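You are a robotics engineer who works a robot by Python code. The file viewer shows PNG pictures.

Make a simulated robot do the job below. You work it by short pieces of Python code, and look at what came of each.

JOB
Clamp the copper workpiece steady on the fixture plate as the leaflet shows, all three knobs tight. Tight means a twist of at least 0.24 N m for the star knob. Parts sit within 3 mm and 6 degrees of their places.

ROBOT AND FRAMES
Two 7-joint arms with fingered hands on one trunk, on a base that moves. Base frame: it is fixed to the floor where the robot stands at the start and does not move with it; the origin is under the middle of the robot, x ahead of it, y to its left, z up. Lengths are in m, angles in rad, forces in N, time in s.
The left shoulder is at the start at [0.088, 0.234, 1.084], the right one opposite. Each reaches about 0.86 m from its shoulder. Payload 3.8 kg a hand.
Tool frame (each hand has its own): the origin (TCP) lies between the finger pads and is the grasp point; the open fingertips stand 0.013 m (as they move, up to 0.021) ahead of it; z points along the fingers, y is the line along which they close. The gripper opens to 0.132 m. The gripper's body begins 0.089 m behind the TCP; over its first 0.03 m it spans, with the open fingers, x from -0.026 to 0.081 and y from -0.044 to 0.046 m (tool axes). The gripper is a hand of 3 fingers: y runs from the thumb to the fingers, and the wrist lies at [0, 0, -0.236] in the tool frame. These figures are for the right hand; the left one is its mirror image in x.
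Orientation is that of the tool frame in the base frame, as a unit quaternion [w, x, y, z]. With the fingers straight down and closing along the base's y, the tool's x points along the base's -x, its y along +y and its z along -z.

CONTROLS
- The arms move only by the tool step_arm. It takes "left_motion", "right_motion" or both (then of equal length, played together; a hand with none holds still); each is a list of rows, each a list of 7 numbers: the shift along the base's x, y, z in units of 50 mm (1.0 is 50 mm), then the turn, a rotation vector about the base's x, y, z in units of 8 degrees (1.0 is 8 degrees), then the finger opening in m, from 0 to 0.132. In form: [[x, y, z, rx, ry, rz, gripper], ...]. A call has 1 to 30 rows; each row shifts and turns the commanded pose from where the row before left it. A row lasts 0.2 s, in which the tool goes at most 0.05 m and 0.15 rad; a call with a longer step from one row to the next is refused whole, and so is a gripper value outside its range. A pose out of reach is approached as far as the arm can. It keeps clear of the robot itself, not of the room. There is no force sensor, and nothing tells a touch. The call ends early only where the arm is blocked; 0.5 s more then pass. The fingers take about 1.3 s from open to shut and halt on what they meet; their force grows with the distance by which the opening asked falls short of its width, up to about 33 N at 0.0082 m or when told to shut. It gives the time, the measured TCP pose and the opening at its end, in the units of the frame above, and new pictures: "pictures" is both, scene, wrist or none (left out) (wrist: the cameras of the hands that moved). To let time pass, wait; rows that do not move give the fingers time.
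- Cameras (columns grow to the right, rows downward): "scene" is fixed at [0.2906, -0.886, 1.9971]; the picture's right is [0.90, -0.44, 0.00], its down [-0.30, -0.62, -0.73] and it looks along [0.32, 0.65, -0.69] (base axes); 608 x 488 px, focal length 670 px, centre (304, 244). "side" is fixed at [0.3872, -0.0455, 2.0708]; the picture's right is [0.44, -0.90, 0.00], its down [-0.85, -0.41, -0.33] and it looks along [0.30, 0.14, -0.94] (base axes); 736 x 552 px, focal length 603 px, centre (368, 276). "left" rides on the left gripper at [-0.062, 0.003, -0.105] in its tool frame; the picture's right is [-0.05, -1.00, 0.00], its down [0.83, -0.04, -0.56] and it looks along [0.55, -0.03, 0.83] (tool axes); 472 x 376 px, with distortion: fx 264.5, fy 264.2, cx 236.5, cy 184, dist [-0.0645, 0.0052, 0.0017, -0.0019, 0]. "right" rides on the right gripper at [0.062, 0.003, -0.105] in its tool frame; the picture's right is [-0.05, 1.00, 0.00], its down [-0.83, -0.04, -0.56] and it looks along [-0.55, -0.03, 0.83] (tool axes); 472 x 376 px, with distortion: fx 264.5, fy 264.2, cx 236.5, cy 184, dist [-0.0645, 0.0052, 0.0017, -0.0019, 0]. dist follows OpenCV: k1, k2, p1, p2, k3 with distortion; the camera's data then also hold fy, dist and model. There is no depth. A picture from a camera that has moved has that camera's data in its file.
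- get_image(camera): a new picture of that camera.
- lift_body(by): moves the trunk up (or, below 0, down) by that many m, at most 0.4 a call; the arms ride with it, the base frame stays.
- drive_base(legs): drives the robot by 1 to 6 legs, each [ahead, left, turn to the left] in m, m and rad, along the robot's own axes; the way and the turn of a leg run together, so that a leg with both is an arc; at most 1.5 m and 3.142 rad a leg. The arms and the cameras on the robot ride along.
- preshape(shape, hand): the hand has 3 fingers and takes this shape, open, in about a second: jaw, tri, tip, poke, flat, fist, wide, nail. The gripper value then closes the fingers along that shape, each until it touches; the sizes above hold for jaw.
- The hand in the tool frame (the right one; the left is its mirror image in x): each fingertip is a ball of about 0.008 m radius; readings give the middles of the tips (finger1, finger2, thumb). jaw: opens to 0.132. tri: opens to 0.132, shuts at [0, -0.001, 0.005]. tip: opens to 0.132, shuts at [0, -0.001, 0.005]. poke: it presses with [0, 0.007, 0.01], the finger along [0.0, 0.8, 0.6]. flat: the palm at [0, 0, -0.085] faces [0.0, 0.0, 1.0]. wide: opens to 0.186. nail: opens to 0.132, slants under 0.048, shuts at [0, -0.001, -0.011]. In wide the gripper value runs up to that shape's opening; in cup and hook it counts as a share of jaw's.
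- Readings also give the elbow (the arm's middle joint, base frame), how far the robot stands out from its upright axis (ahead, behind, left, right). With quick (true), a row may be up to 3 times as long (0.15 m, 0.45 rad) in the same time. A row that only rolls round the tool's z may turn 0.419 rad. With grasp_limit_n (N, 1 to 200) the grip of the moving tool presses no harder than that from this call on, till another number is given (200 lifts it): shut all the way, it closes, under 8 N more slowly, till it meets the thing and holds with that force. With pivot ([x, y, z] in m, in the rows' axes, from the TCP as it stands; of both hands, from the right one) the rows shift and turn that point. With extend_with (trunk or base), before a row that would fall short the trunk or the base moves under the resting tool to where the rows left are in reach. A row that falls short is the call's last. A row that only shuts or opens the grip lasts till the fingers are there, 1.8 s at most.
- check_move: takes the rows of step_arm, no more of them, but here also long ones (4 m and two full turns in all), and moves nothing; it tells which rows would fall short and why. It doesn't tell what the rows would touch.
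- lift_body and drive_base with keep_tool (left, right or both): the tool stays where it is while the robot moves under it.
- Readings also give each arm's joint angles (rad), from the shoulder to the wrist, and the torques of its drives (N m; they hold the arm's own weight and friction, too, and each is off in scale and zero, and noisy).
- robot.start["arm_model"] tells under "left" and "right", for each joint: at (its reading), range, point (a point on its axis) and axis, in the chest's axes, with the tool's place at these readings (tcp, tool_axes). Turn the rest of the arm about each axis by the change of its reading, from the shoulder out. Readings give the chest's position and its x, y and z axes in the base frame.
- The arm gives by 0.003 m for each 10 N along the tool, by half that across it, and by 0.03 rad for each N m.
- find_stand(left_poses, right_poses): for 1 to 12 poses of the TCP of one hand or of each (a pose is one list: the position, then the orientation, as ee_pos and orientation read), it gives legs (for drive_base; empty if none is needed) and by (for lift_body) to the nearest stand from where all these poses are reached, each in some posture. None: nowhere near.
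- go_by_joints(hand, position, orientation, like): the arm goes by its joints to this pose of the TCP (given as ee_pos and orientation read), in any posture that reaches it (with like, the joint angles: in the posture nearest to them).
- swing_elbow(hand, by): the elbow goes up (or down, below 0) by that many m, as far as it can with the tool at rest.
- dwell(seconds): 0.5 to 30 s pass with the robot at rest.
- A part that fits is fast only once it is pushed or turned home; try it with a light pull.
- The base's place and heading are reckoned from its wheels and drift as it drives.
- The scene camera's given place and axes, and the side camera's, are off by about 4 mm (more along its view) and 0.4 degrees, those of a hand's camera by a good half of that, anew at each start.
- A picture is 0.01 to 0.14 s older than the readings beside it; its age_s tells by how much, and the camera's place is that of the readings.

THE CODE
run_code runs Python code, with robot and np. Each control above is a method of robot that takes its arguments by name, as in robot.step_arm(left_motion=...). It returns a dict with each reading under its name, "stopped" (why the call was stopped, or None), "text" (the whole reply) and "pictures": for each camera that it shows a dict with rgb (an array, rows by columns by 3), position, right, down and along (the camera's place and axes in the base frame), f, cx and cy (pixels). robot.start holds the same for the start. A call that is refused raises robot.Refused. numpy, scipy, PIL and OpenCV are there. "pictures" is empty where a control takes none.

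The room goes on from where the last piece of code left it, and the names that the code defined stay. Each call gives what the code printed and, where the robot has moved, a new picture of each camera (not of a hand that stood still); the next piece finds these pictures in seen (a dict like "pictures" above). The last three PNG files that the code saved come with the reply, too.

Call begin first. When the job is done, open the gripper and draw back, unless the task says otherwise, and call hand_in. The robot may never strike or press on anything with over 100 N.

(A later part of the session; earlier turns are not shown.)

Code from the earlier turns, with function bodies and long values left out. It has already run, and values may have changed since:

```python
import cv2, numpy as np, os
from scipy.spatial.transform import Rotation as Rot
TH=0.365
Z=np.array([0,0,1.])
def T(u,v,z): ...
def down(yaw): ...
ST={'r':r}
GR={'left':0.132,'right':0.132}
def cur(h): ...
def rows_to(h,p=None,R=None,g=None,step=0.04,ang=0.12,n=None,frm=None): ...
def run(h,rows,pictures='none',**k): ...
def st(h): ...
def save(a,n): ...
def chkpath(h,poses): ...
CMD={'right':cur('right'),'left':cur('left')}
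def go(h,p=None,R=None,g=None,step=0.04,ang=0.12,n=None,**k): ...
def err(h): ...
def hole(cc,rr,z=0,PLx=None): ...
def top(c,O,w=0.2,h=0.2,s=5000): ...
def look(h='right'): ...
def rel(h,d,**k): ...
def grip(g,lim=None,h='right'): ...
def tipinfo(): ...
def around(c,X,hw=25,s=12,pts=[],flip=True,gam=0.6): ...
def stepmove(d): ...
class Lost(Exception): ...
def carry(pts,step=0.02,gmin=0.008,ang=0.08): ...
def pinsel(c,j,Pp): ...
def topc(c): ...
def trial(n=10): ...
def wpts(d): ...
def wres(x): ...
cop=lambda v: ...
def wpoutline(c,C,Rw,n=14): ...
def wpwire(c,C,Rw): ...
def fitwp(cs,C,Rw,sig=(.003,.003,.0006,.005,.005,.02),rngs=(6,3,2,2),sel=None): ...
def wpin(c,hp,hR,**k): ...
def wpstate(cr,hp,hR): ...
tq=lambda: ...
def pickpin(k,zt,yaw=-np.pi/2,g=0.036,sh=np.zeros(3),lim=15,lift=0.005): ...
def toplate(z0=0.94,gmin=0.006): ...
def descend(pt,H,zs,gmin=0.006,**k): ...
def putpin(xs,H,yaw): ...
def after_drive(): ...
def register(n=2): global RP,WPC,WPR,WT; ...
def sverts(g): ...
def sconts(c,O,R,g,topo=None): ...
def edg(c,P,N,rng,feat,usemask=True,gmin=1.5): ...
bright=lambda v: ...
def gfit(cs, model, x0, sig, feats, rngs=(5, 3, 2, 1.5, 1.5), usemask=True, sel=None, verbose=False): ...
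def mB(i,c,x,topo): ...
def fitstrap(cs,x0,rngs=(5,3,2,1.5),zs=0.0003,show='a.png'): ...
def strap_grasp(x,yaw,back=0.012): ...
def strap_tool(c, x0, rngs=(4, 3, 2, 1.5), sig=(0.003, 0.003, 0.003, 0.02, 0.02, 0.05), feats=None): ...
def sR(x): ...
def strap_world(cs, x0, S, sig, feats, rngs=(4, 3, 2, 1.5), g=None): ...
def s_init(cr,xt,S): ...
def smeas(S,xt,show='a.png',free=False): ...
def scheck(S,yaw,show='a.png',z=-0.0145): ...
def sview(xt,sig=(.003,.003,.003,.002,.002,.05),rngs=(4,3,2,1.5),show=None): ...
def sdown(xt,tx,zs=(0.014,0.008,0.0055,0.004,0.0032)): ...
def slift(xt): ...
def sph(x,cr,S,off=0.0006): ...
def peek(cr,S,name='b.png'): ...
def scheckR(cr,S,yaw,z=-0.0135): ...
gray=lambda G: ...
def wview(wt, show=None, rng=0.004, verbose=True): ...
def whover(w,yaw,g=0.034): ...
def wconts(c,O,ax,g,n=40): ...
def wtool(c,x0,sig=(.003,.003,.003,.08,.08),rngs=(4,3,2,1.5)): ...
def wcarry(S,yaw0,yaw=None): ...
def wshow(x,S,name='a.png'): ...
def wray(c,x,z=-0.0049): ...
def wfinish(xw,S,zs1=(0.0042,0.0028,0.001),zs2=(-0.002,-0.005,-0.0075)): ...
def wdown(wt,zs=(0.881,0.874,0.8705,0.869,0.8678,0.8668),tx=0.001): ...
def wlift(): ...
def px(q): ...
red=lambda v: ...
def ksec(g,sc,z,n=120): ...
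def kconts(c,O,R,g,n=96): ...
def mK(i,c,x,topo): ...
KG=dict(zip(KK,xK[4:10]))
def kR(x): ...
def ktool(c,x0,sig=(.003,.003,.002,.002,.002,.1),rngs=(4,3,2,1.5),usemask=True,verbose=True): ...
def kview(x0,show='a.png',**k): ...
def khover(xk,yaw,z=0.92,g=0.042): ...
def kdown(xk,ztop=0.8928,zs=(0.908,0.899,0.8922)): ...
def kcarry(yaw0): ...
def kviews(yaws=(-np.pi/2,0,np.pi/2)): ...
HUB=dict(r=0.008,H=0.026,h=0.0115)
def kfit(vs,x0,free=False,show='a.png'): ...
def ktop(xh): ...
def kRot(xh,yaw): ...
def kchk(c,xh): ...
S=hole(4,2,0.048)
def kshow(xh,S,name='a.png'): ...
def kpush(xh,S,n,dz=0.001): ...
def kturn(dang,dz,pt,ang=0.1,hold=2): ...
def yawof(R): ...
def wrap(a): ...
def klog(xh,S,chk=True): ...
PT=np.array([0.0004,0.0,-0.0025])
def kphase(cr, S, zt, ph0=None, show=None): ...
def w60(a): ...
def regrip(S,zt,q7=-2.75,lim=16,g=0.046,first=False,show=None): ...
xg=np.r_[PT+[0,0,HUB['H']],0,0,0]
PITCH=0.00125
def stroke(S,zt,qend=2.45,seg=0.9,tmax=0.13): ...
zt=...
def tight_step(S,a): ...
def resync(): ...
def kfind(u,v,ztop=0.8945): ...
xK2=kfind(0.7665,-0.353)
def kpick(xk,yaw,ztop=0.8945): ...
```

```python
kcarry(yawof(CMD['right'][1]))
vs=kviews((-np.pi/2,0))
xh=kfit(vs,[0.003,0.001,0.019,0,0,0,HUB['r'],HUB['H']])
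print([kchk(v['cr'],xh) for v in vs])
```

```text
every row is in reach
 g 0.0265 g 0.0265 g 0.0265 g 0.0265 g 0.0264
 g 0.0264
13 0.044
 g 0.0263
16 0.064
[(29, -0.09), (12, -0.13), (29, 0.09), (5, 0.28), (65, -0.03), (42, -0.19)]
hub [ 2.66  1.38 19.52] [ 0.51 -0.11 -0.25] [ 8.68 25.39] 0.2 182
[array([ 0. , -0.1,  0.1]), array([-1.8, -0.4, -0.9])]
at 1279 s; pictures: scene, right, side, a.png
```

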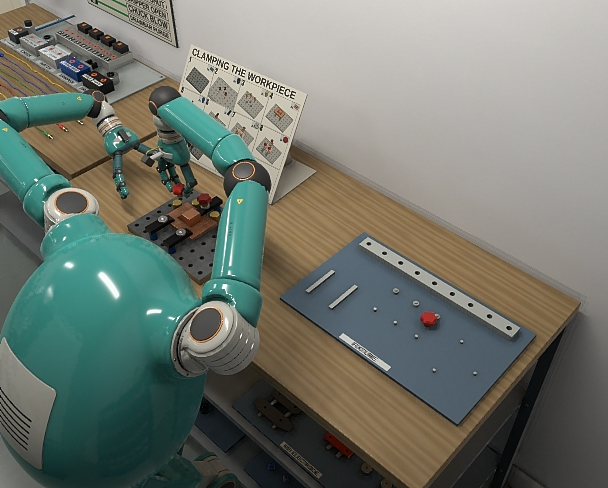

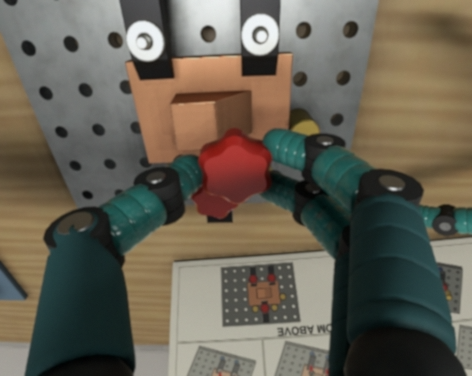

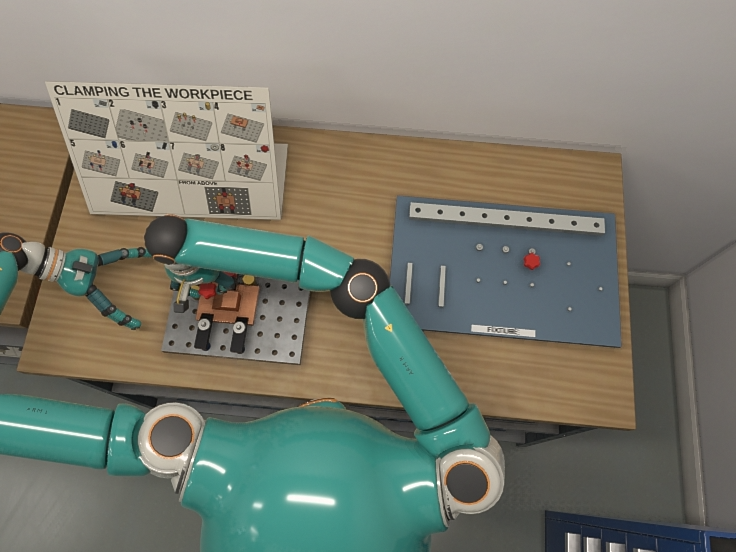

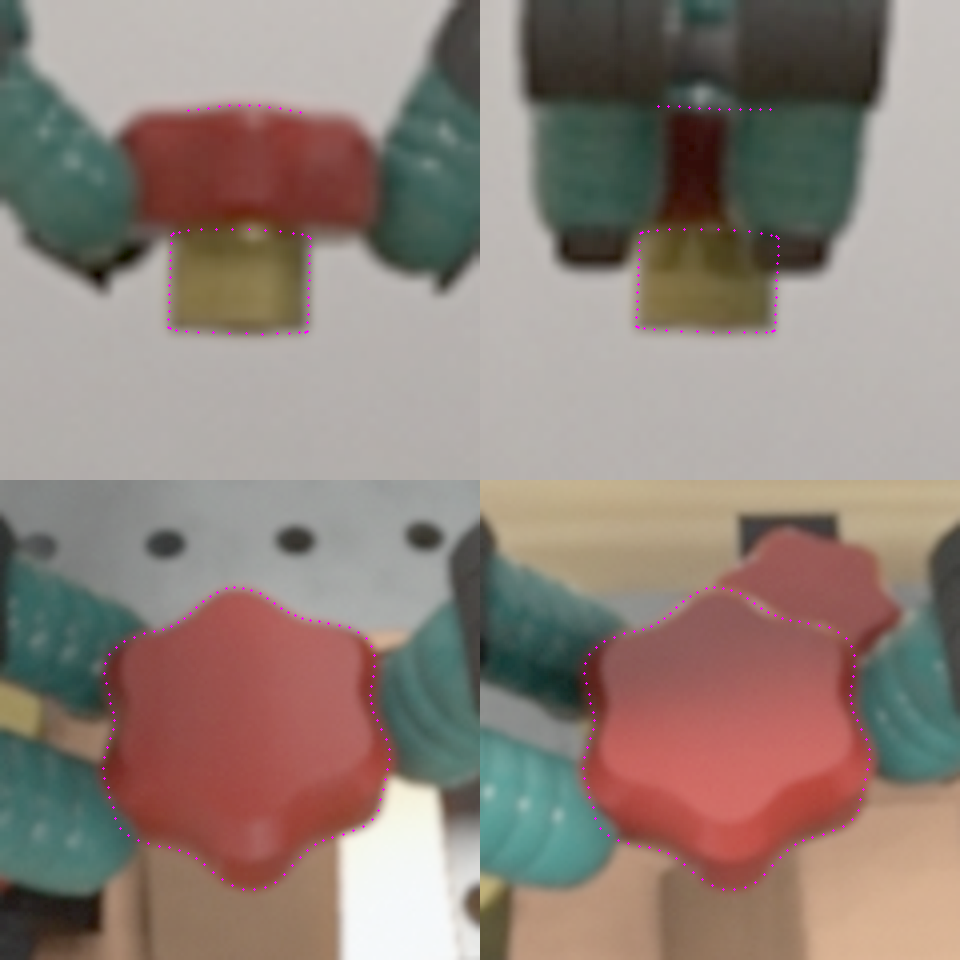

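```python
S=hole(5,5,0.048);Y0=2.95
def kapproach(xh,S,Y0):
    R1=kRot(xh,1.5);R0=kRot(xh,Y0)
    pts=[(S+0.045*Z-R1.apply(xh[:3]),R1),(S+0.035*Z-R0.apply(xh[:3]),R0),(S+0.012*Z-R0.apply(xh[:3]),R0)]
    t=chkpath('right',pts+[(S-0.005*Z-kRot(xh,y).apply(xh[:3]),kRot(xh,y)) for y in (Y0,1.5,0,-1.3,Y0-5.3)]);print(t)
    if 'fall short' in t: raise Lost('reach')
    carry(pts,gmin=0.02,ang=0.1);robot.dwell(seconds=0.5);st('right')
    return kshow(xh,S)
cr,cl=kapproach(xh,S,Y0)
```

```text
every row is in reach
 g 0.0263 g 0.0263 g 0.026
right uvz [0.6225 0.0994 0.9557] rot [  0.12   0.67 169.3 ] g 0.026 q [2.274, 0.112, -1.138, 1.452, 1.721, -1.717, -2.679]
10 0.034 hub [0.8  0.39 9.01] tilt [ 0.01 -0.19] grip shift [ 0.4 -0.  -0.5]
at 1287 s; pictures: scene, right, side, a.png
```

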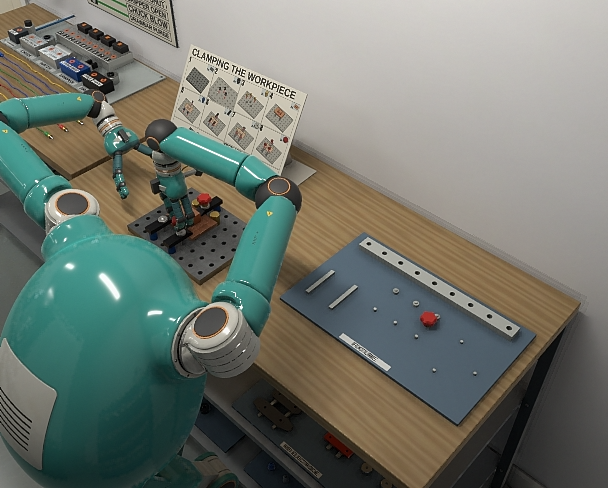

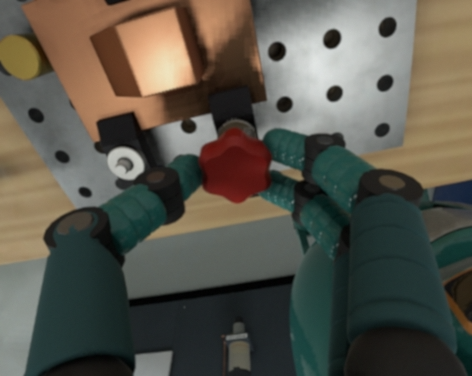

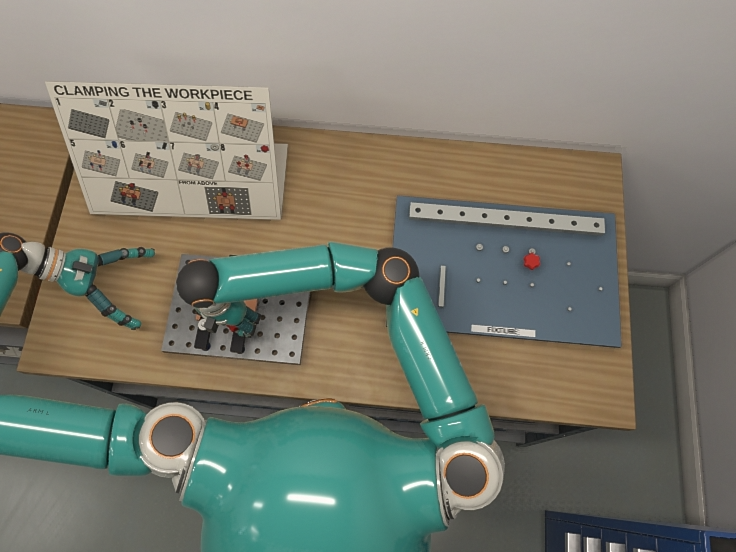

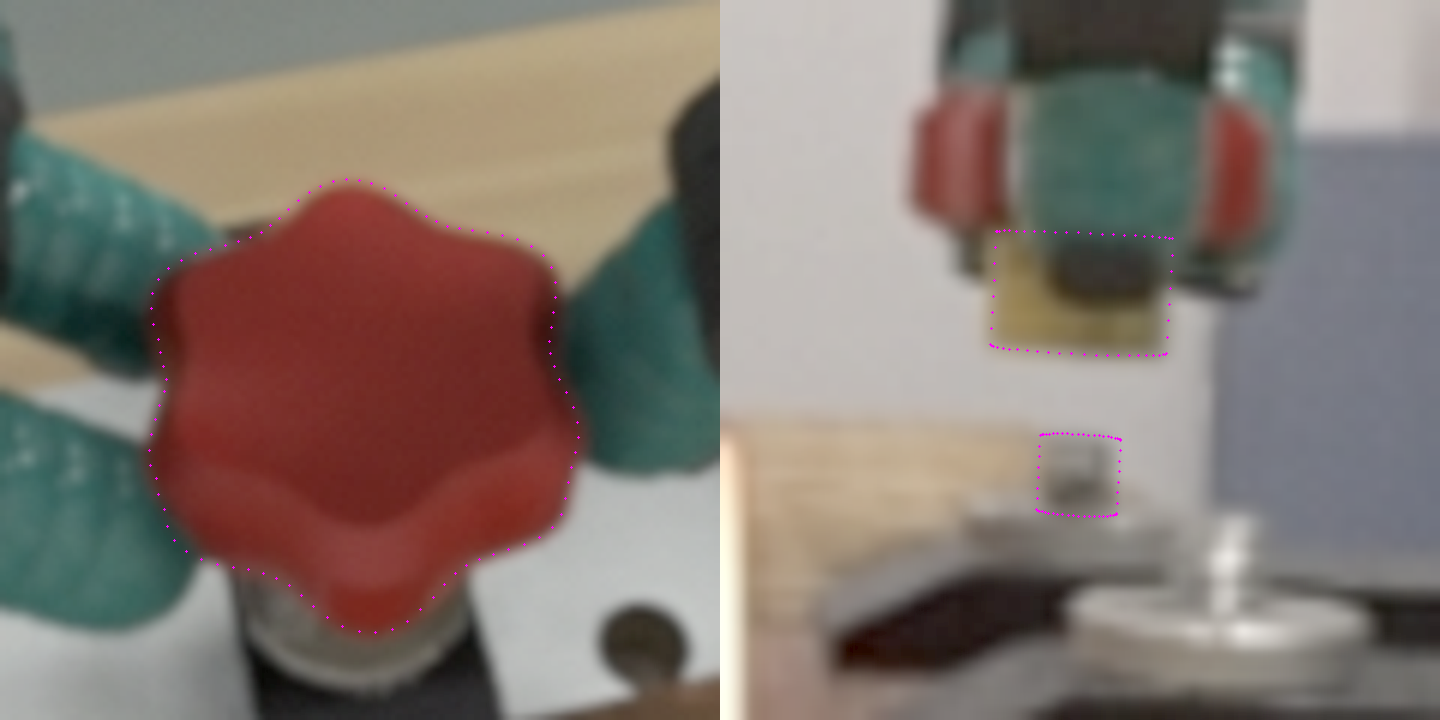

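```python
xh[0]+=0.00045
cr,e=descend(xh[:3],S,[0.0065,0.0045,0.003,0.0018,0.0007],gain=0.9,gmin=0.02,dz=0.0002)
kpush(xh,S,4)
cr,cl=kshow(xh,S)
```

```text
z6.5 [ 0.56 -0.44  6.91] 10 0.047
 z4.5 [-0.12  0.26  4.71] 10 0.039
 z3.0 [-0.19  0.25  2.54] 10 0.045
 z1.8 [-0.23  0.34  2.63] 10 0.04
 z0.7 [-0.06  0.28 -0.03] 10 0.048
[ 0.01  0.07 -1.19] 10 [-0.1 -0.  -0.9] 0.9467 [19.83  8.6   7.3  -3.01  0.28  0.17 -0.07]
[ 0.28 -0.25 -2.15] 11 [ 0.   0.  -0.5] 0.9457 [20.65  6.64  7.11 -3.66  0.3   0.32 -0.01]
[ 0.21 -0.17 -2.37] 10 [-0.   0.1 -0.9] 0.9447 [19.5   4.97  6.7  -3.28  0.46  0.72 -0.04]
[ 0.2  -0.16 -2.37] 10 [ 0.   0.1 -0.6] 0.9437 [19.26  5.56  6.83 -2.91  0.42  0.81 -0.02]
10 0.039 hub [ 0.2  -0.16 -2.37] tilt [ 0.   -0.13] grip shift [ 0.   0.1 -0.5]
at 1294 s; pictures: scene, right, side, a.png
```

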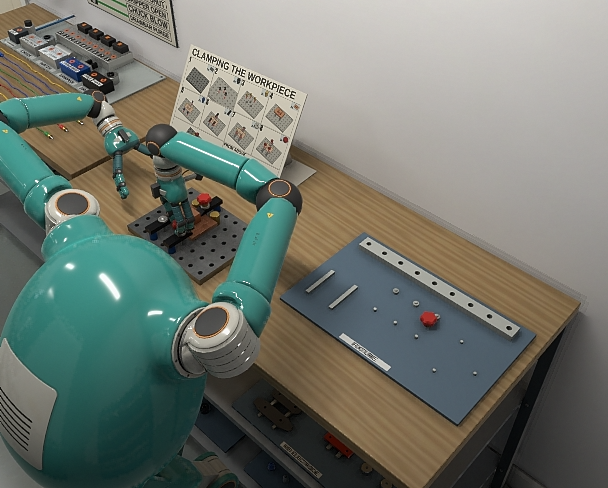

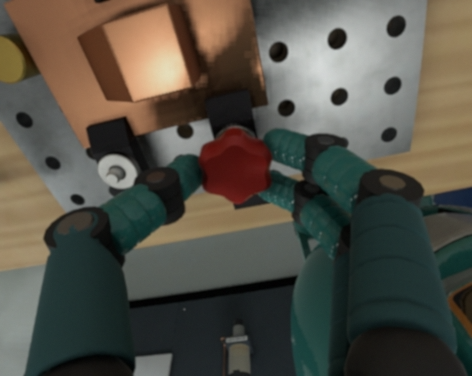

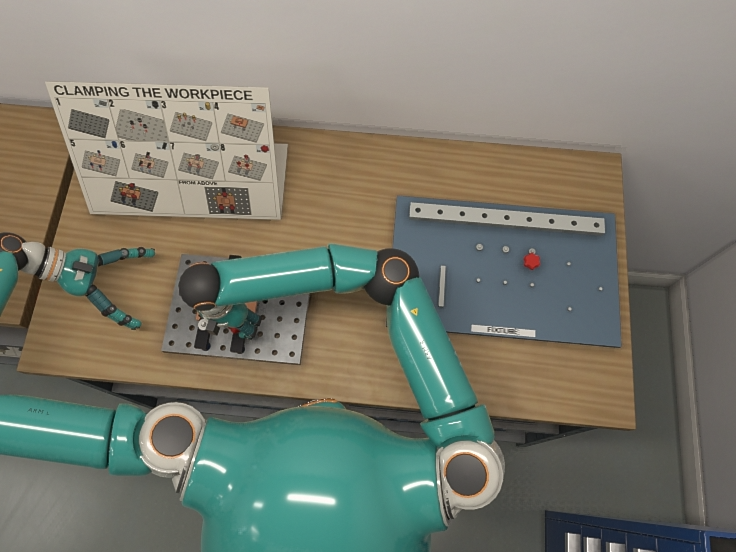

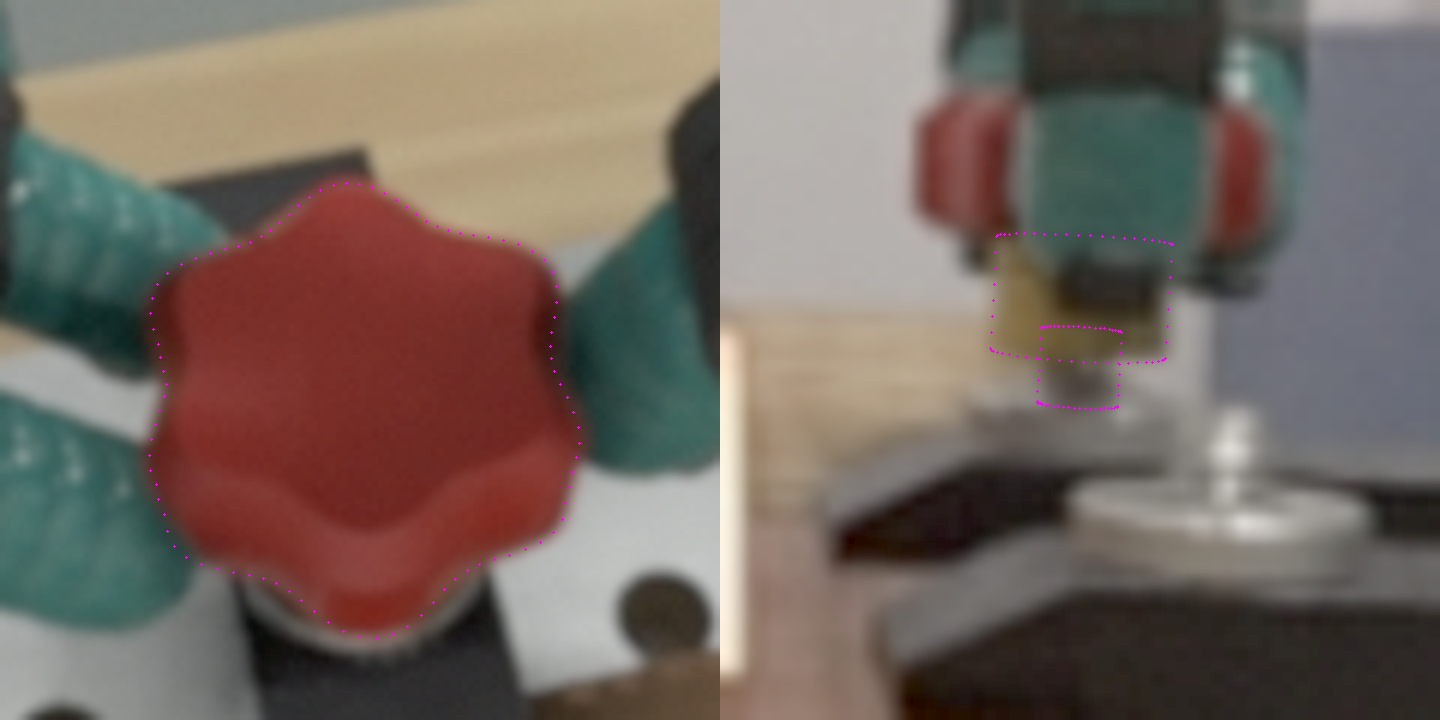

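```python
def kturn(dang,dz,pt,ang=0.1,hold=2):
    p0,R0=CMD['right'];B=p0+R0.apply(pt);n=max(1,int(np.ceil(abs(dang)/ang)));rows=[];frm=(p0,R0)
    for i in range(1,n+1):
        R=Rot.from_euler('z',dang*i/n)*R0;p=B+dz*i/n*Z-R.apply(pt)
        row=rows_to('right',p,R,n=1,frm=frm)[0];row[:6]=[round(v,3) for v in row[:6]];rows.append(row)
        frm=(frm[0]+0.05*np.array(row[:3]),Rot.from_rotvec(np.radians(8)*np.array(row[3:6]))*frm[1])
    r=run('right',rows+[[0,0,0,0,0,0,GR['right']]]*hold);CMD['right']=frm
    if r['stopped']: CMD['right']=cur('right')
    return r
def firststroke(xh,S,qend=2.6):
    q=ST['r']['right_joint angles'][6];a=(qend-q)/8
    for i in range(8):
        kturn(-a,-0.0008*a/6.283,xh[:3]);e,sh,cr=klog(xh,S)
        if abs(tq()[6])>0.2 or np.abs(sh[:2]).max()>2.5 or ST['r']['stopped']: raise Lost('stroke')
    z0=e[2];stepmove(0.004*Z);e,sh,cr=klog(xh,S);stepmove(-0.0025*Z);klog(xh,S)
    print('pull moved it by',e[2]-z0)
    return z0*1e-3,e[2]-z0
z0,pull=firststroke(xh,S)
cr,cl=kshow(xh,S)
```

```text
q7 -2.02 hub [-0.05 -0.22 -2.7 ] 8 cmd z -1.40 err [ 0.9 -0.8 -0.2] lag 0.01/-0.07 shift [ 0.2 -0.3 -0.5] g 0.0261 tq [19.61  6.61  0.29  0.95  0.04]
q7 -1.37 hub [-0.14 -0.   -2.69] 9 cmd z -1.50 err [ 0.3 -0.8 -1.2] lag 0.16/0.20 shift [ 0.  -0.7  1.2] g 0.0261 tq [19.64  6.23 -0.05  0.5  -0.05]
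q7 -0.71 hub [-0.24  0.06 -2.76] 14 cmd z -1.60 err [ 0.3 -1.1 -0.6] lag 0.02/0.06 shift [-0.1 -0.8  0.6] g 0.0259 tq [18.63  5.55  0.19 -0.14  0.03]
q7 -0.07 hub [ 0.26  0.19 -3.54] 12 cmd z -1.70 err [-0.1 -0.  -2.3] lag 0.24/0.19 shift [-0.6  0.2 -0.7] g 0.0258 tq [17.73  5.03  0.12  0.07 -0.03]
q7 0.59 hub [ 0.32 -0.09 -3.95] 22 cmd z -1.80 err [ 0.7 -0.7 -0.8] lag -0.04/-0.07 shift [-0.   0.1 -1.2] g 0.0262 tq [16.71  4.89  0.5  -0.14 -0.01]
q7 1.24 hub [ 0.17 -0.41 -3.98] 9 cmd z -1.90 err [ 1.  -0.3 -1.6] lag 0.06/0.06 shift [-0.  -0.  -0.3] g 0.0262 tq [17.26  4.96  0.46 -0.26  0.02]
q7 1.88 hub [ 0.03 -0.43 -4.36] 7 cmd z -2.00 err [ 1.3 -0.3 -1.1] lag 0.19/0.12 shift [ 0.2 -0.2 -1. ] g 0.0257 tq [17.39  4.85  0.16  0.36  0.03]
q7 2.50 hub [-0.24 -0.47 -4.38] 9 cmd z -2.10 err [ 1.  -0.6 -2.2] lag 0.18/0.16 shift [ 0.6 -0.2  0.6] g 0.0257 tq [17.13  4.92  0.33  0.48  0.03]
q7 2.50 hub [-0.27 -0.44 -3.69] 8 cmd z 1.90 err [ 1.8  0.6 -3.9] lag 0.33/0.25 shift [ 0.9 -0.2  0.3] g 0.0256 tq [20.18  7.87  0.45  0.75 -0.01]
q7 2.50 hub [-0.2  -0.58 -3.93] 9 cmd z -0.60 err [ 1.9  0.5 -1.7] lag 0.36/0.26 shift [ 0.8 -0.4  0.5] g 0.0256 tq [19.37  6.7   0.31  0.42 -0.02]
pull moved it by 0.6885121889866896
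9 0.082 hub [-0.2  -0.58 -3.94] tilt [ 0.09 -0.37] grip shift [ 0.8 -0.4  0.4]
at 1311 s; pictures: scene, right, side, a.png
```

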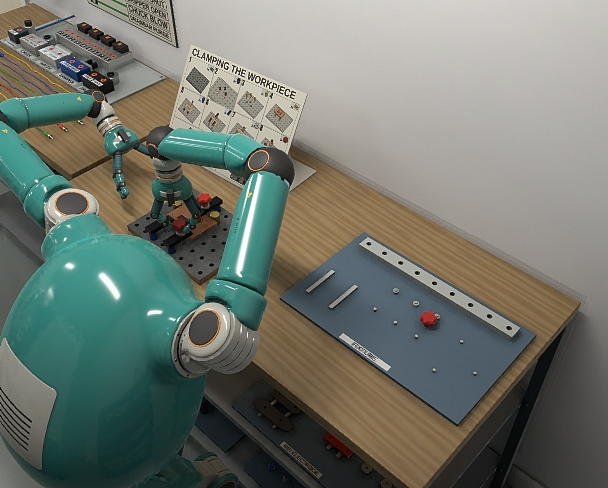

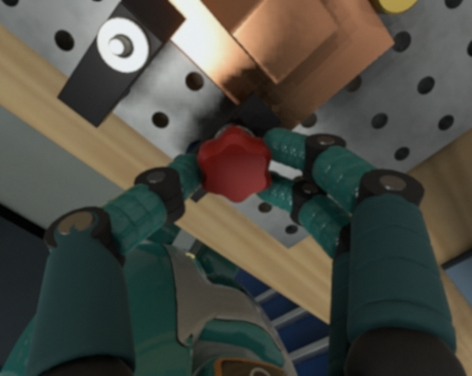

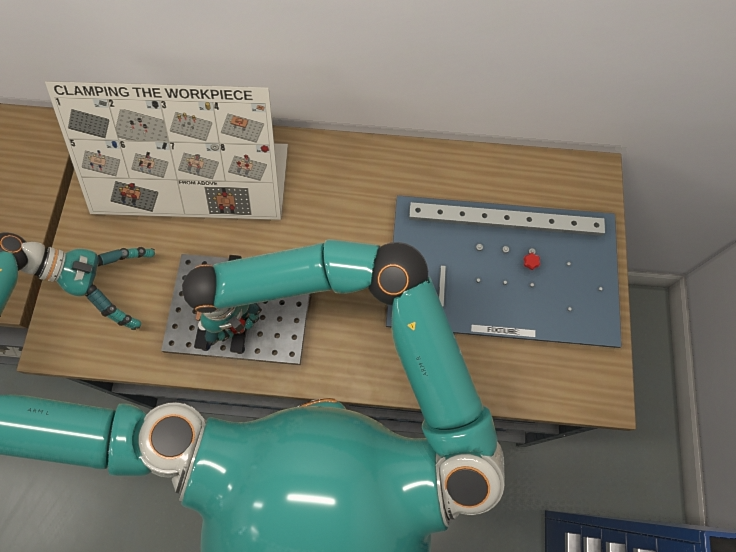

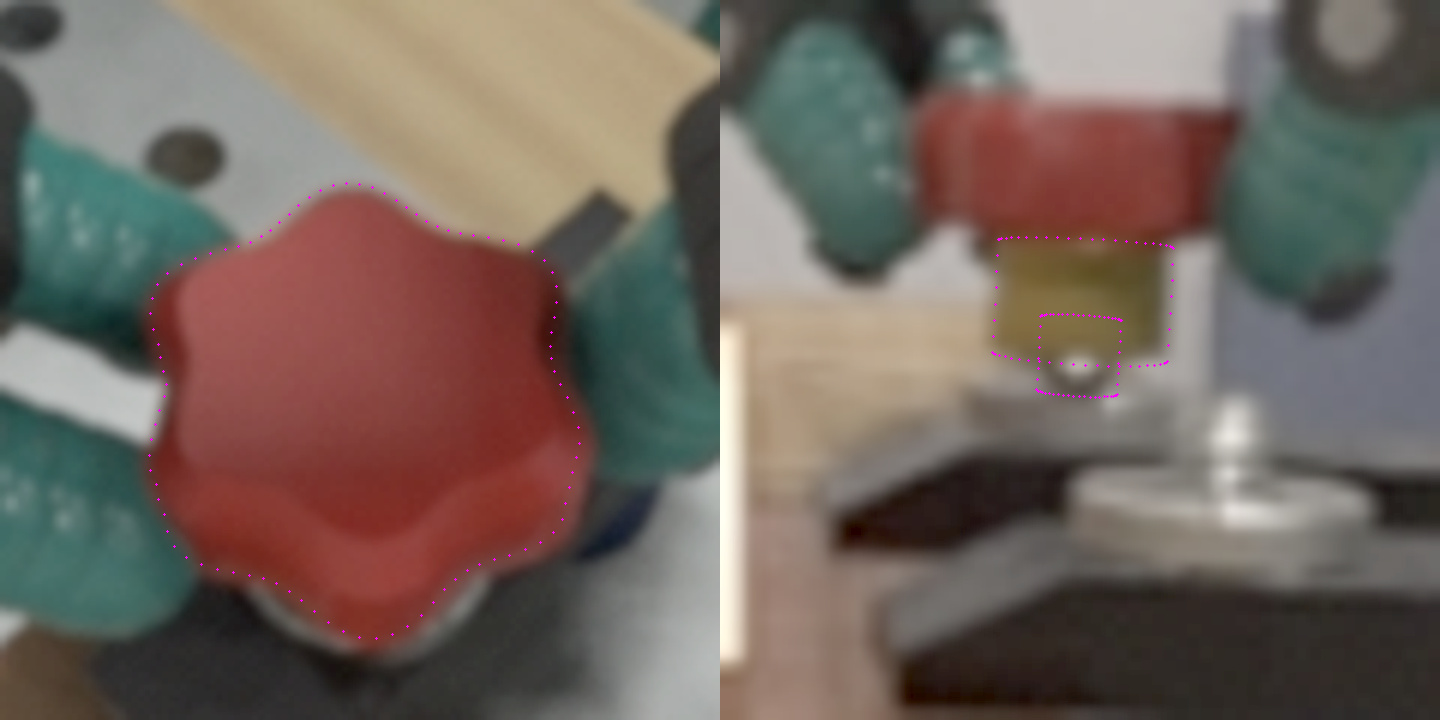

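```python
def stroke(S,zt,qend=2.45,seg=0.9,tmax=0.13):
    q=ST['r']['right_joint angles'][6];tot=qend-q;n=int(np.ceil(tot/seg));a=tot/n
    for i in range(n):
        kturn(-a,-PITCH*a/6.283,PT,ang=0.12);zt-=PITCH*a/6.283
        e,sh,cr=klog(xg,S)
        if abs(tq()[6])>tmax or abs(sh[2])>10 or ST['r']['stopped']: return zt,True
    return zt,False
zt=-0.0035+0.0253
regrip(S,zt,first=True,q7=-2.75);zt,stop=stroke(S,zt)
if not stop:
    regrip(S,zt,q7=-2.75);zt,stop=stroke(S,zt)
print(zt,stop);cr,cl=kshow(xg,S);st('right')
```

```text
regrip phase -0.9 -> 0.6 off [0.15 0.14] 0.3 pos [ 0.   -0.5  22.02] 10 g 0.0281 q7 -2.644
q7 -1.80 hub [ 0.34  0.24 -3.67] 10 cmd z 0.01 err [-0.2 -0.8 -4.3] lag 0.57/0.55 shift [-0.1  0.3 -1.4] g 0.0274 tq [20.96  7.78  0.12  0.19 -0.03]
q7 -0.96 hub [ 0.63  0.03 -3.54] 12 cmd z -0.14 err [-0.3 -0.7 -4.1] lag 0.42/0.38 shift [ 0.2  0.5 -2.2] g 0.0272 tq [22.01  7.78 -0.39  0.58  0.04]
q7 -0.12 hub [ 0.46 -0.36 -3.84] 15 cmd z -0.29 err [-0.3 -0.1 -1.7] lag 0.56/0.54 shift [-0.1  0.6 -2. ] g 0.0271 tq [20.78  7.75 -0.26  0.27 -0.01]
q7 0.71 hub [ 0.1  -0.49 -4.16] 18 cmd z -0.44 err [-0.4 -0.  -1.8] lag 0.41/0.42 shift [ 0.5  0.5 -1.9] g 0.026 tq [19.2   6.37  0.1   0.04  0.  ]
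q7 1.55 hub [-0.23 -0.68 -4.28] 7 cmd z -0.59 err [-0.   0.3 -2.6] lag 0.35/0.25 shift [ 0.8  0.2 -2.4] g 0.026 tq [18.92  5.53 -0.28 -0.67  0.03]
q7 2.36 hub [-0.32 -0.45 -4.44] 9 cmd z -0.74 err [-0.   0.3 -2.7] lag 0.35/0.28 shift [ 0.7 -0.1 -2.6] g 0.026 tq [19.46  5.16 -0.13 -0.5   0.01]
regrip phase -10.8 -> 0.7 off [0.11 0.17] 0.43 pos [ 0.03 -0.41 20.26] 10 g 0.0292 q7 -1.791
q7 -0.95 hub [-0.37 -0.3  -5.  ] 13 cmd z -0.72 err [ 0.8  0.4 -3.7] lag 0.45/0.38 shift [-1.1 -0.3 -1.1] g 0.0263 tq [21.55  7.12 -0.06 -0.13 -0.01]
q7 -0.11 hub [-0.25 -0.49 -5.86] 14 cmd z -0.87 err [ 0.   0.7 -3.7] lag 0.55/0.50 shift [-1.6  0.4 -5.8] g 0.0267 tq [19.4   6.18 -0.05 -0.55  0.03]
q7 0.73 hub [-0.34 -0.22 -6.15] 17 cmd z -1.02 err [ 0.1  1.  -3.8] lag 0.21/0.09 shift [-1.   0.3 -3. ] g 0.027 tq [19.46  5.79  0.26 -0.98  0.03]
q7 1.56 hub [-0.49 -0.2  -6.  ] 7 cmd z -1.17 err [ 0.5  1.2 -3.7] lag 0.20/0.21 shift [-0.3  0.  -3.4] g 0.0275 tq [20.08  6.2   0.34 -1.19  0.04]
q7 2.37 hub [ 0.2  -0.34 -6.57] 9 cmd z -1.32 err [ 1.9  0.4 -3.5] lag 0.36/0.41 shift [-0.5 -0.6 -5.8] g 0.0276 tq [18.87  4.94  0.85 -1.41  0.01]
0.019942805984402352 False
9 0.046 hub [ 0.19 -0.35 -6.58] tilt [ 0.15 -0.19] grip shift [-0.5 -0.7 -5.5]
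right uvz [0.6243 0.0951 0.9435] rot [  -0.11    0.16 -123.99] g 0.0276 q [2.498, 0.199, -1.44, 1.491, 1.991, -1.412, 2.37]
at 1367 s; pictures: scene, right, side, a.png
```

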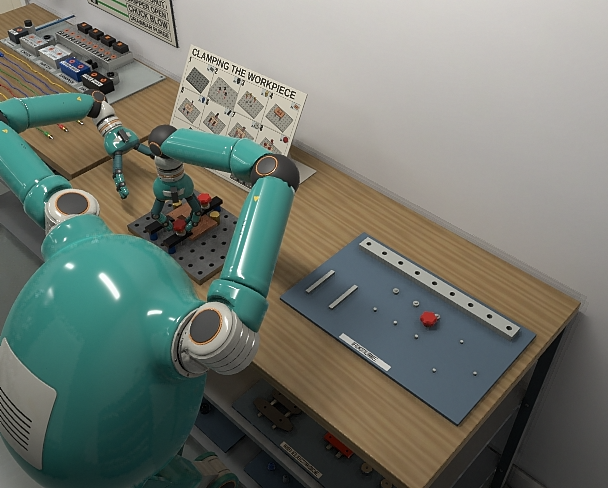

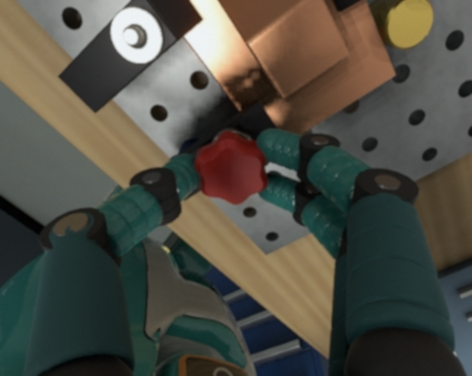

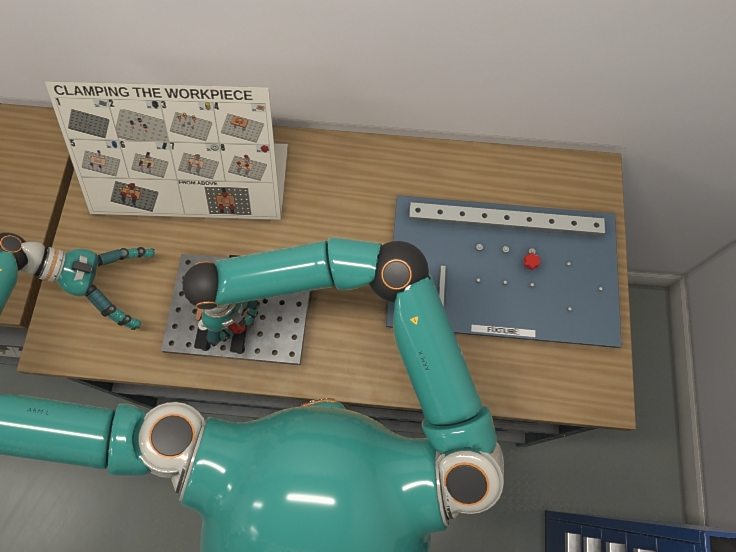

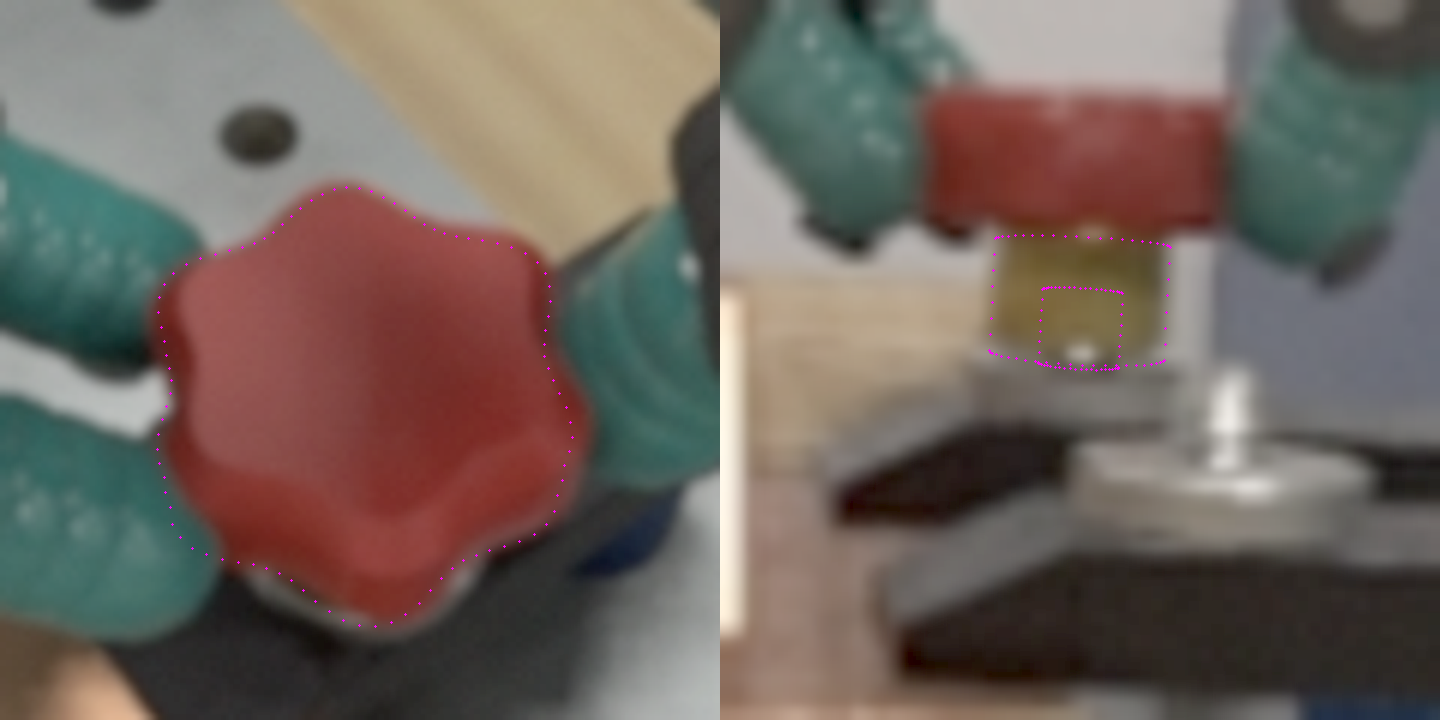

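```python
def rundown(S,zt,nmax=4,zslow=0.0185,tmax=0.13):
    for k in range(nmax):
        regrip(S,zt,q7=-2.7);zt,stop=stroke(S,zt,seg=0.9 if zt-0.001>zslow else 0.45,tmax=tmax)
        if stop: break
    return zt,stop
zt,stop=rundown(S,zt,3)
print(zt,stop);cr,cl=kshow(xg,S);st('right')
```

```text
regrip phase -13.5 -> 0.4 off [0.28 0.21] 0.37 pos [ 0.2   0.19 20.4 ] 9 g 0.0282 q7 -1.812
q7 -0.97 hub [ 0.59  0.21 -5.34] 12 cmd z -0.56 err [ 0.3  0.4 -5.2] lag 0.81/0.72 shift [ 0.3  0.2 -2.8] g 0.0276 tq [19.99  6.5  -0.01 -0.52 -0.03]
q7 -0.12 hub [ 0.91 -0.53 -5.77] 15 cmd z -0.71 err [ 0.9  0.  -4.2] lag 0.76/0.73 shift [ 0.1  1.  -3.8] g 0.0275 tq [19.12  6.21 -0.06 -0.49  0.  ]
q7 0.73 hub [ 0.49 -0.93 -6.05] 18 cmd z -0.86 err [ 1.2 -0.4 -4.4] lag 0.62/0.63 shift [ 0.8  0.7 -2.6] g 0.0275 tq [19.99  6.1  -0.13 -0.44 -0.07]
q7 1.56 hub [-0.29 -1.02 -6.01] 8 cmd z -1.01 err [ 0.8 -0.5 -4.5] lag 0.86/0.72 shift [ 1.2  0.2 -2.4] g 0.0275 tq [19.61  5.89 -0.13 -0.52  0.02]
q7 2.39 hub [-0.62 -0.5  -6.29] 9 cmd z -1.16 err [-0.7 -0.4 -5.4] lag 0.80/0.90 shift [ 1.1  0.1 -1.9] g 0.0276 tq [18.86  6.13  0.03 -0.12 -0.01]
regrip phase -11.5 -> 0.3 off [0.37 0.18] 0.4 pos [-0.01 -0.31 18.71] 8 g 0.0272 q7 -1.796
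q7 -1.37 hub [ 0.69 -0.28 -6.86] 8 cmd z -1.16 err [ 0.9 -0.4 -5.8] lag 0.73/0.56 shift [-0.9  1.1 -2.1] g 0.0272 tq [19.43  7.01  0.23  0.31  0.01]
q7 -0.95 hub [ 0.74 -0.44 -6.97] 12 cmd z -1.26 err [-0.2 -0.8 -6.4] lag 0.98/0.93 shift [-0.3  0.5  1.5] g 0.027 tq [20.9   6.88 -0.28  0.56  0.01]
q7 -0.53 hub [ 0.45 -0.69 -7.11] 17 cmd z -1.36 err [-0.4 -0.9 -6.4] lag 0.91/0.80 shift [-0.8  0.6 -2.6] g 0.027 tq [20.55  6.99 -0.36  0.53  0.04]
q7 -0.10 hub [ 0.32 -0.85 -7.22] 14 cmd z -1.46 err [-0.7 -0.9 -6.3] lag 0.97/0.84 shift [-0.9  1.1 -3.3] g 0.0268 tq [19.63  6.94 -0.45  0.08  0.04]
q7 0.32 hub [-0.13 -0.79 -7.39] 18 cmd z -1.56 err [-1.  -0.7 -6.3] lag 0.58/0.51 shift [-1.2  0.8 -3.4] g 0.0267 tq [20.62  6.48 -0.46 -0.01  0.03]
q7 0.74 hub [-0.41 -0.64 -7.44] 16 cmd z -1.66 err [-0.4 -0.4 -5.9] lag 0.90/0.94 shift [-0.4  0.7 -1.7] g 0.0267 tq [19.65  6.42 -0.44  0.01  0.01]
q7 1.16 hub [-0.48 -0.55 -7.34] 10 cmd z -1.76 err [-0.4 -0.3 -6. ] lag 0.78/0.62 shift [-0.4  0.4 -3.2] g 0.0264 tq [19.54  5.79 -0.14 -0.5  -0.02]
q7 1.59 hub [-0.64 -0.27 -7.37] 9 cmd z -1.86 err [-0.3 -0.2 -5.8] lag 0.72/0.67 shift [ 0.1  0.2 -1.7] g 0.0264 tq [19.89  5.94 -0.2  -0.66  0.02]
q7 2.00 hub [-0.47 -0.1  -8.02] 9 cmd z -1.96 err [-0.1  0.8 -5.1] lag 0.59/0.64 shift [-0.4 -0.  -5.1] g 0.0267 tq [18.21  5.1   0.22 -0.88  0.04]
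q7 2.41 hub [-0.37  0.16 -8.08] 8 cmd z -2.06 err [ 0.2  0.9 -5.1] lag 0.86/0.86 shift [-0.2 -0.1 -4.4] g 0.0267 tq [19.14  4.95 -0.07 -0.85  0.04]
regrip phase -12.5 -> 0.9 off [0.3  0.18] 0.36 pos [ 0.12 -0.34 18.57] 8 g 0.0277 q7 -1.82
q7 -1.40 hub [-0.07 -0.58 -6.87] 8 cmd z -0.91 err [-0.2 -0.7 -6.1] lag 0.96/0.93 shift [-0.3 -0.5  0. ] g 0.0261 tq [19.59  6.84  0.05  0.22  0.01]
q7 -0.97 hub [-0.18 -0.37 -7.23] 12 cmd z -1.01 err [-0.4 -0.5 -6.3] lag 0.95/0.92 shift [-0.1 -0.4 -1.3] g 0.0261 tq [20.01  6.16 -0.45  0.51  0.04]
q7 -0.55 hub [-0.29 -0.34 -7.26] 17 cmd z -1.11 err [ 0.9 -0.2 -5. ] lag 0.80/0.87 shift [-0.5 -0.4 -2.6] g 0.026 tq [19.74  6.33 -0.59  0.01  0.09]
q7 -0.12 hub [-0.36 -0.23 -7.35] 14 cmd z -1.21 err [ 0.8  0.2 -4.8] lag 0.76/0.78 shift [-0.9  0.4 -6.5] g 0.0261 tq [20.29  6.4  -0.24 -0.4   0.03]
q7 0.31 hub [-0.23 -0.06 -7.7 ] 18 cmd z -1.31 err [ 0.9  0.4 -5. ] lag 0.89/0.79 shift [-0.6  0.3 -6.3] g 0.026 tq [19.18  5.65 -0.18 -0.58  0.12]
q7 0.72 hub [-0.07  0.03 -7.86] 20 cmd z -1.41 err [ 1.2  0.6 -5.1] lag 1.13/1.09 shift [-0.5  0.2 -6.2] g 0.0261 tq [18.24  5.23 -0.29 -0.82  0.16]
0.017740434505809297 True
20 0.065 hub [-0.07  0.03 -7.85] tilt [-0.03 -0.05] grip shift [-0.4  0.  -5.7]
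right uvz [0.6248 0.0958 0.9418] rot [  0.23  -0.04 -25.84] g 0.0261 q [2.29, 0.143, -1.222, 1.487, 1.756, -1.623, 0.724]
at 1445 s; pictures: scene, right, side, a.png
```

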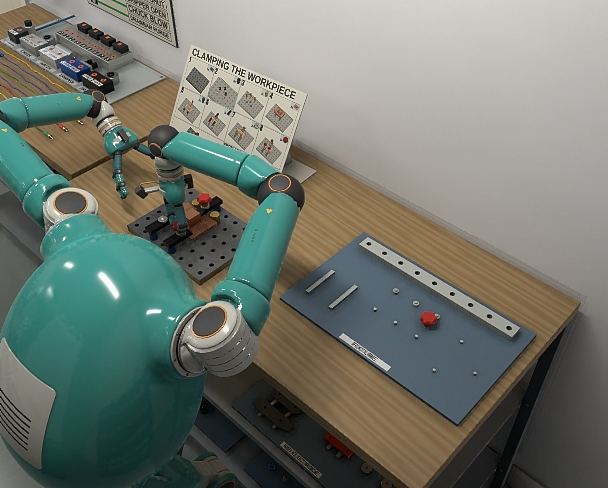

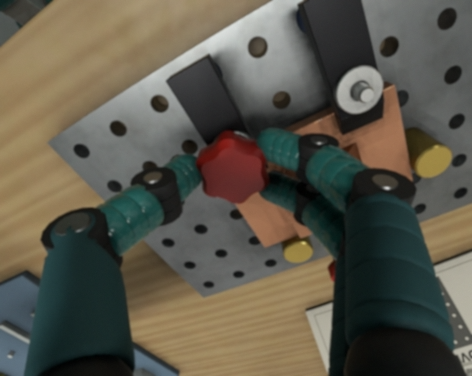

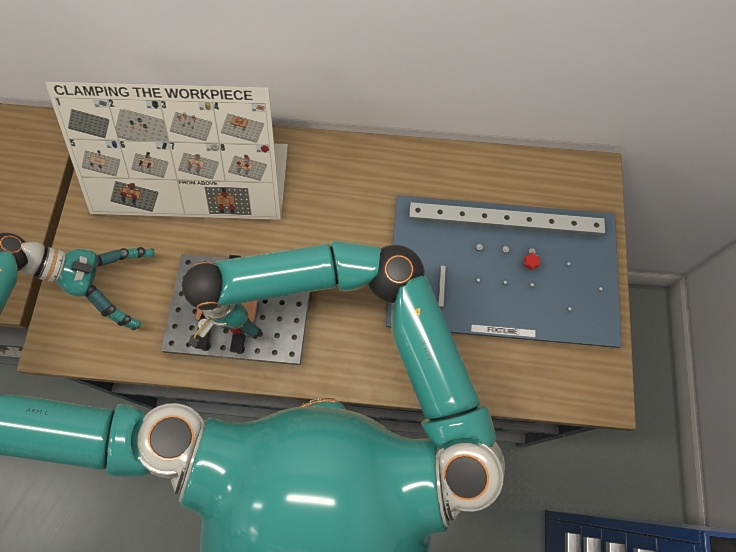

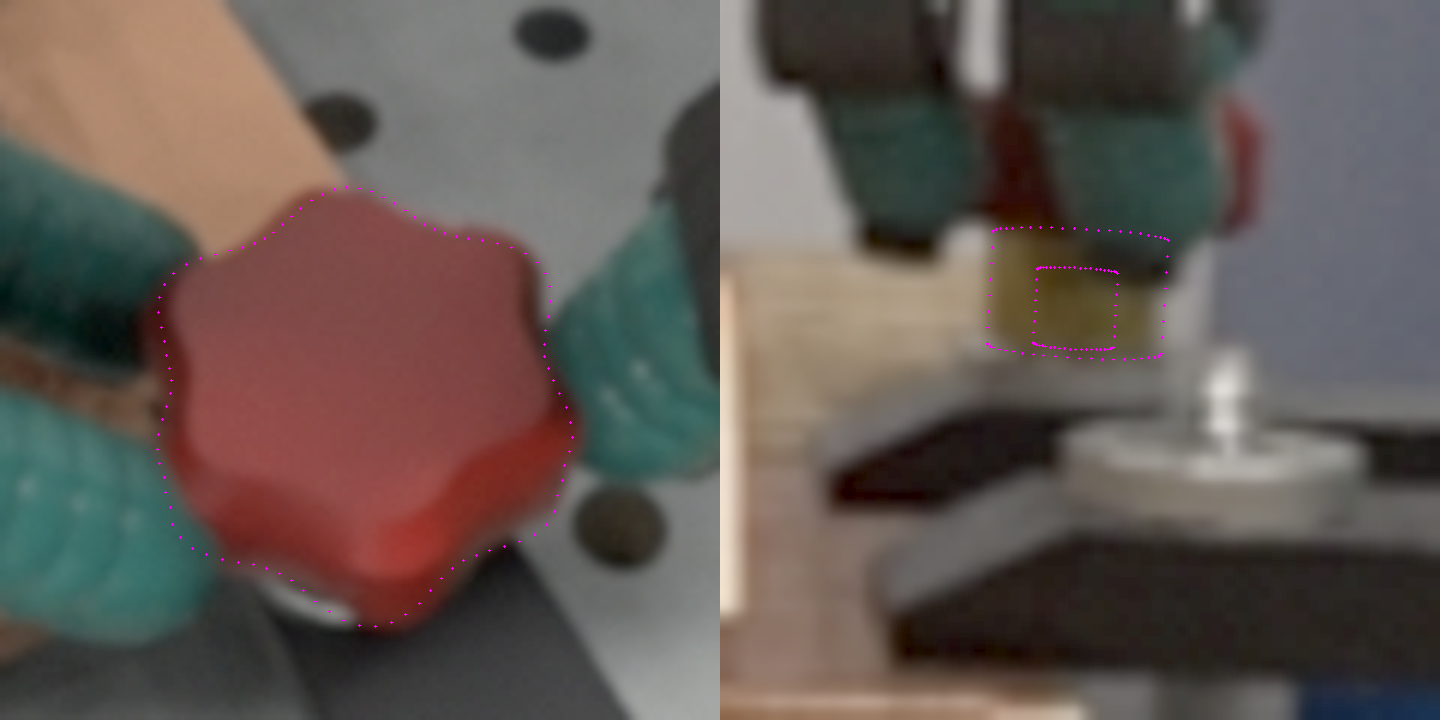

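```python
grip(0.046);rel('right',0.04*Z,step=0.008);robot.dwell(seconds=0.5);resync()
go('right',T(0.66,-0.02,1.0),down(0.0));go('right',T(0.76,-0.25,0.98),down(0.0),g=0.06)
go('right',T(0.82,-0.485,0.94),down(0.0));robot.dwell(seconds=0.5);st('right')
xK3=kfind(0.823,-0.486,0.8972)
```

```text
resync (array([ 1.9, -0.1, -6.2]), array([-0.05, -0.1 ,  0.98]))
right uvz [ 0.8178 -0.4856  0.94  ] rot [-0.07  0.25 -0.05] g 0.0596 q [1.812, 1.566, -1.133, 1.651, 1.765, -1.681, -1.033]
[ 0.8204 -0.4857  0.8972  1.0946] 0.2820150269606522 88
at 1455 s; pictures: scene, right, side, a.png
```

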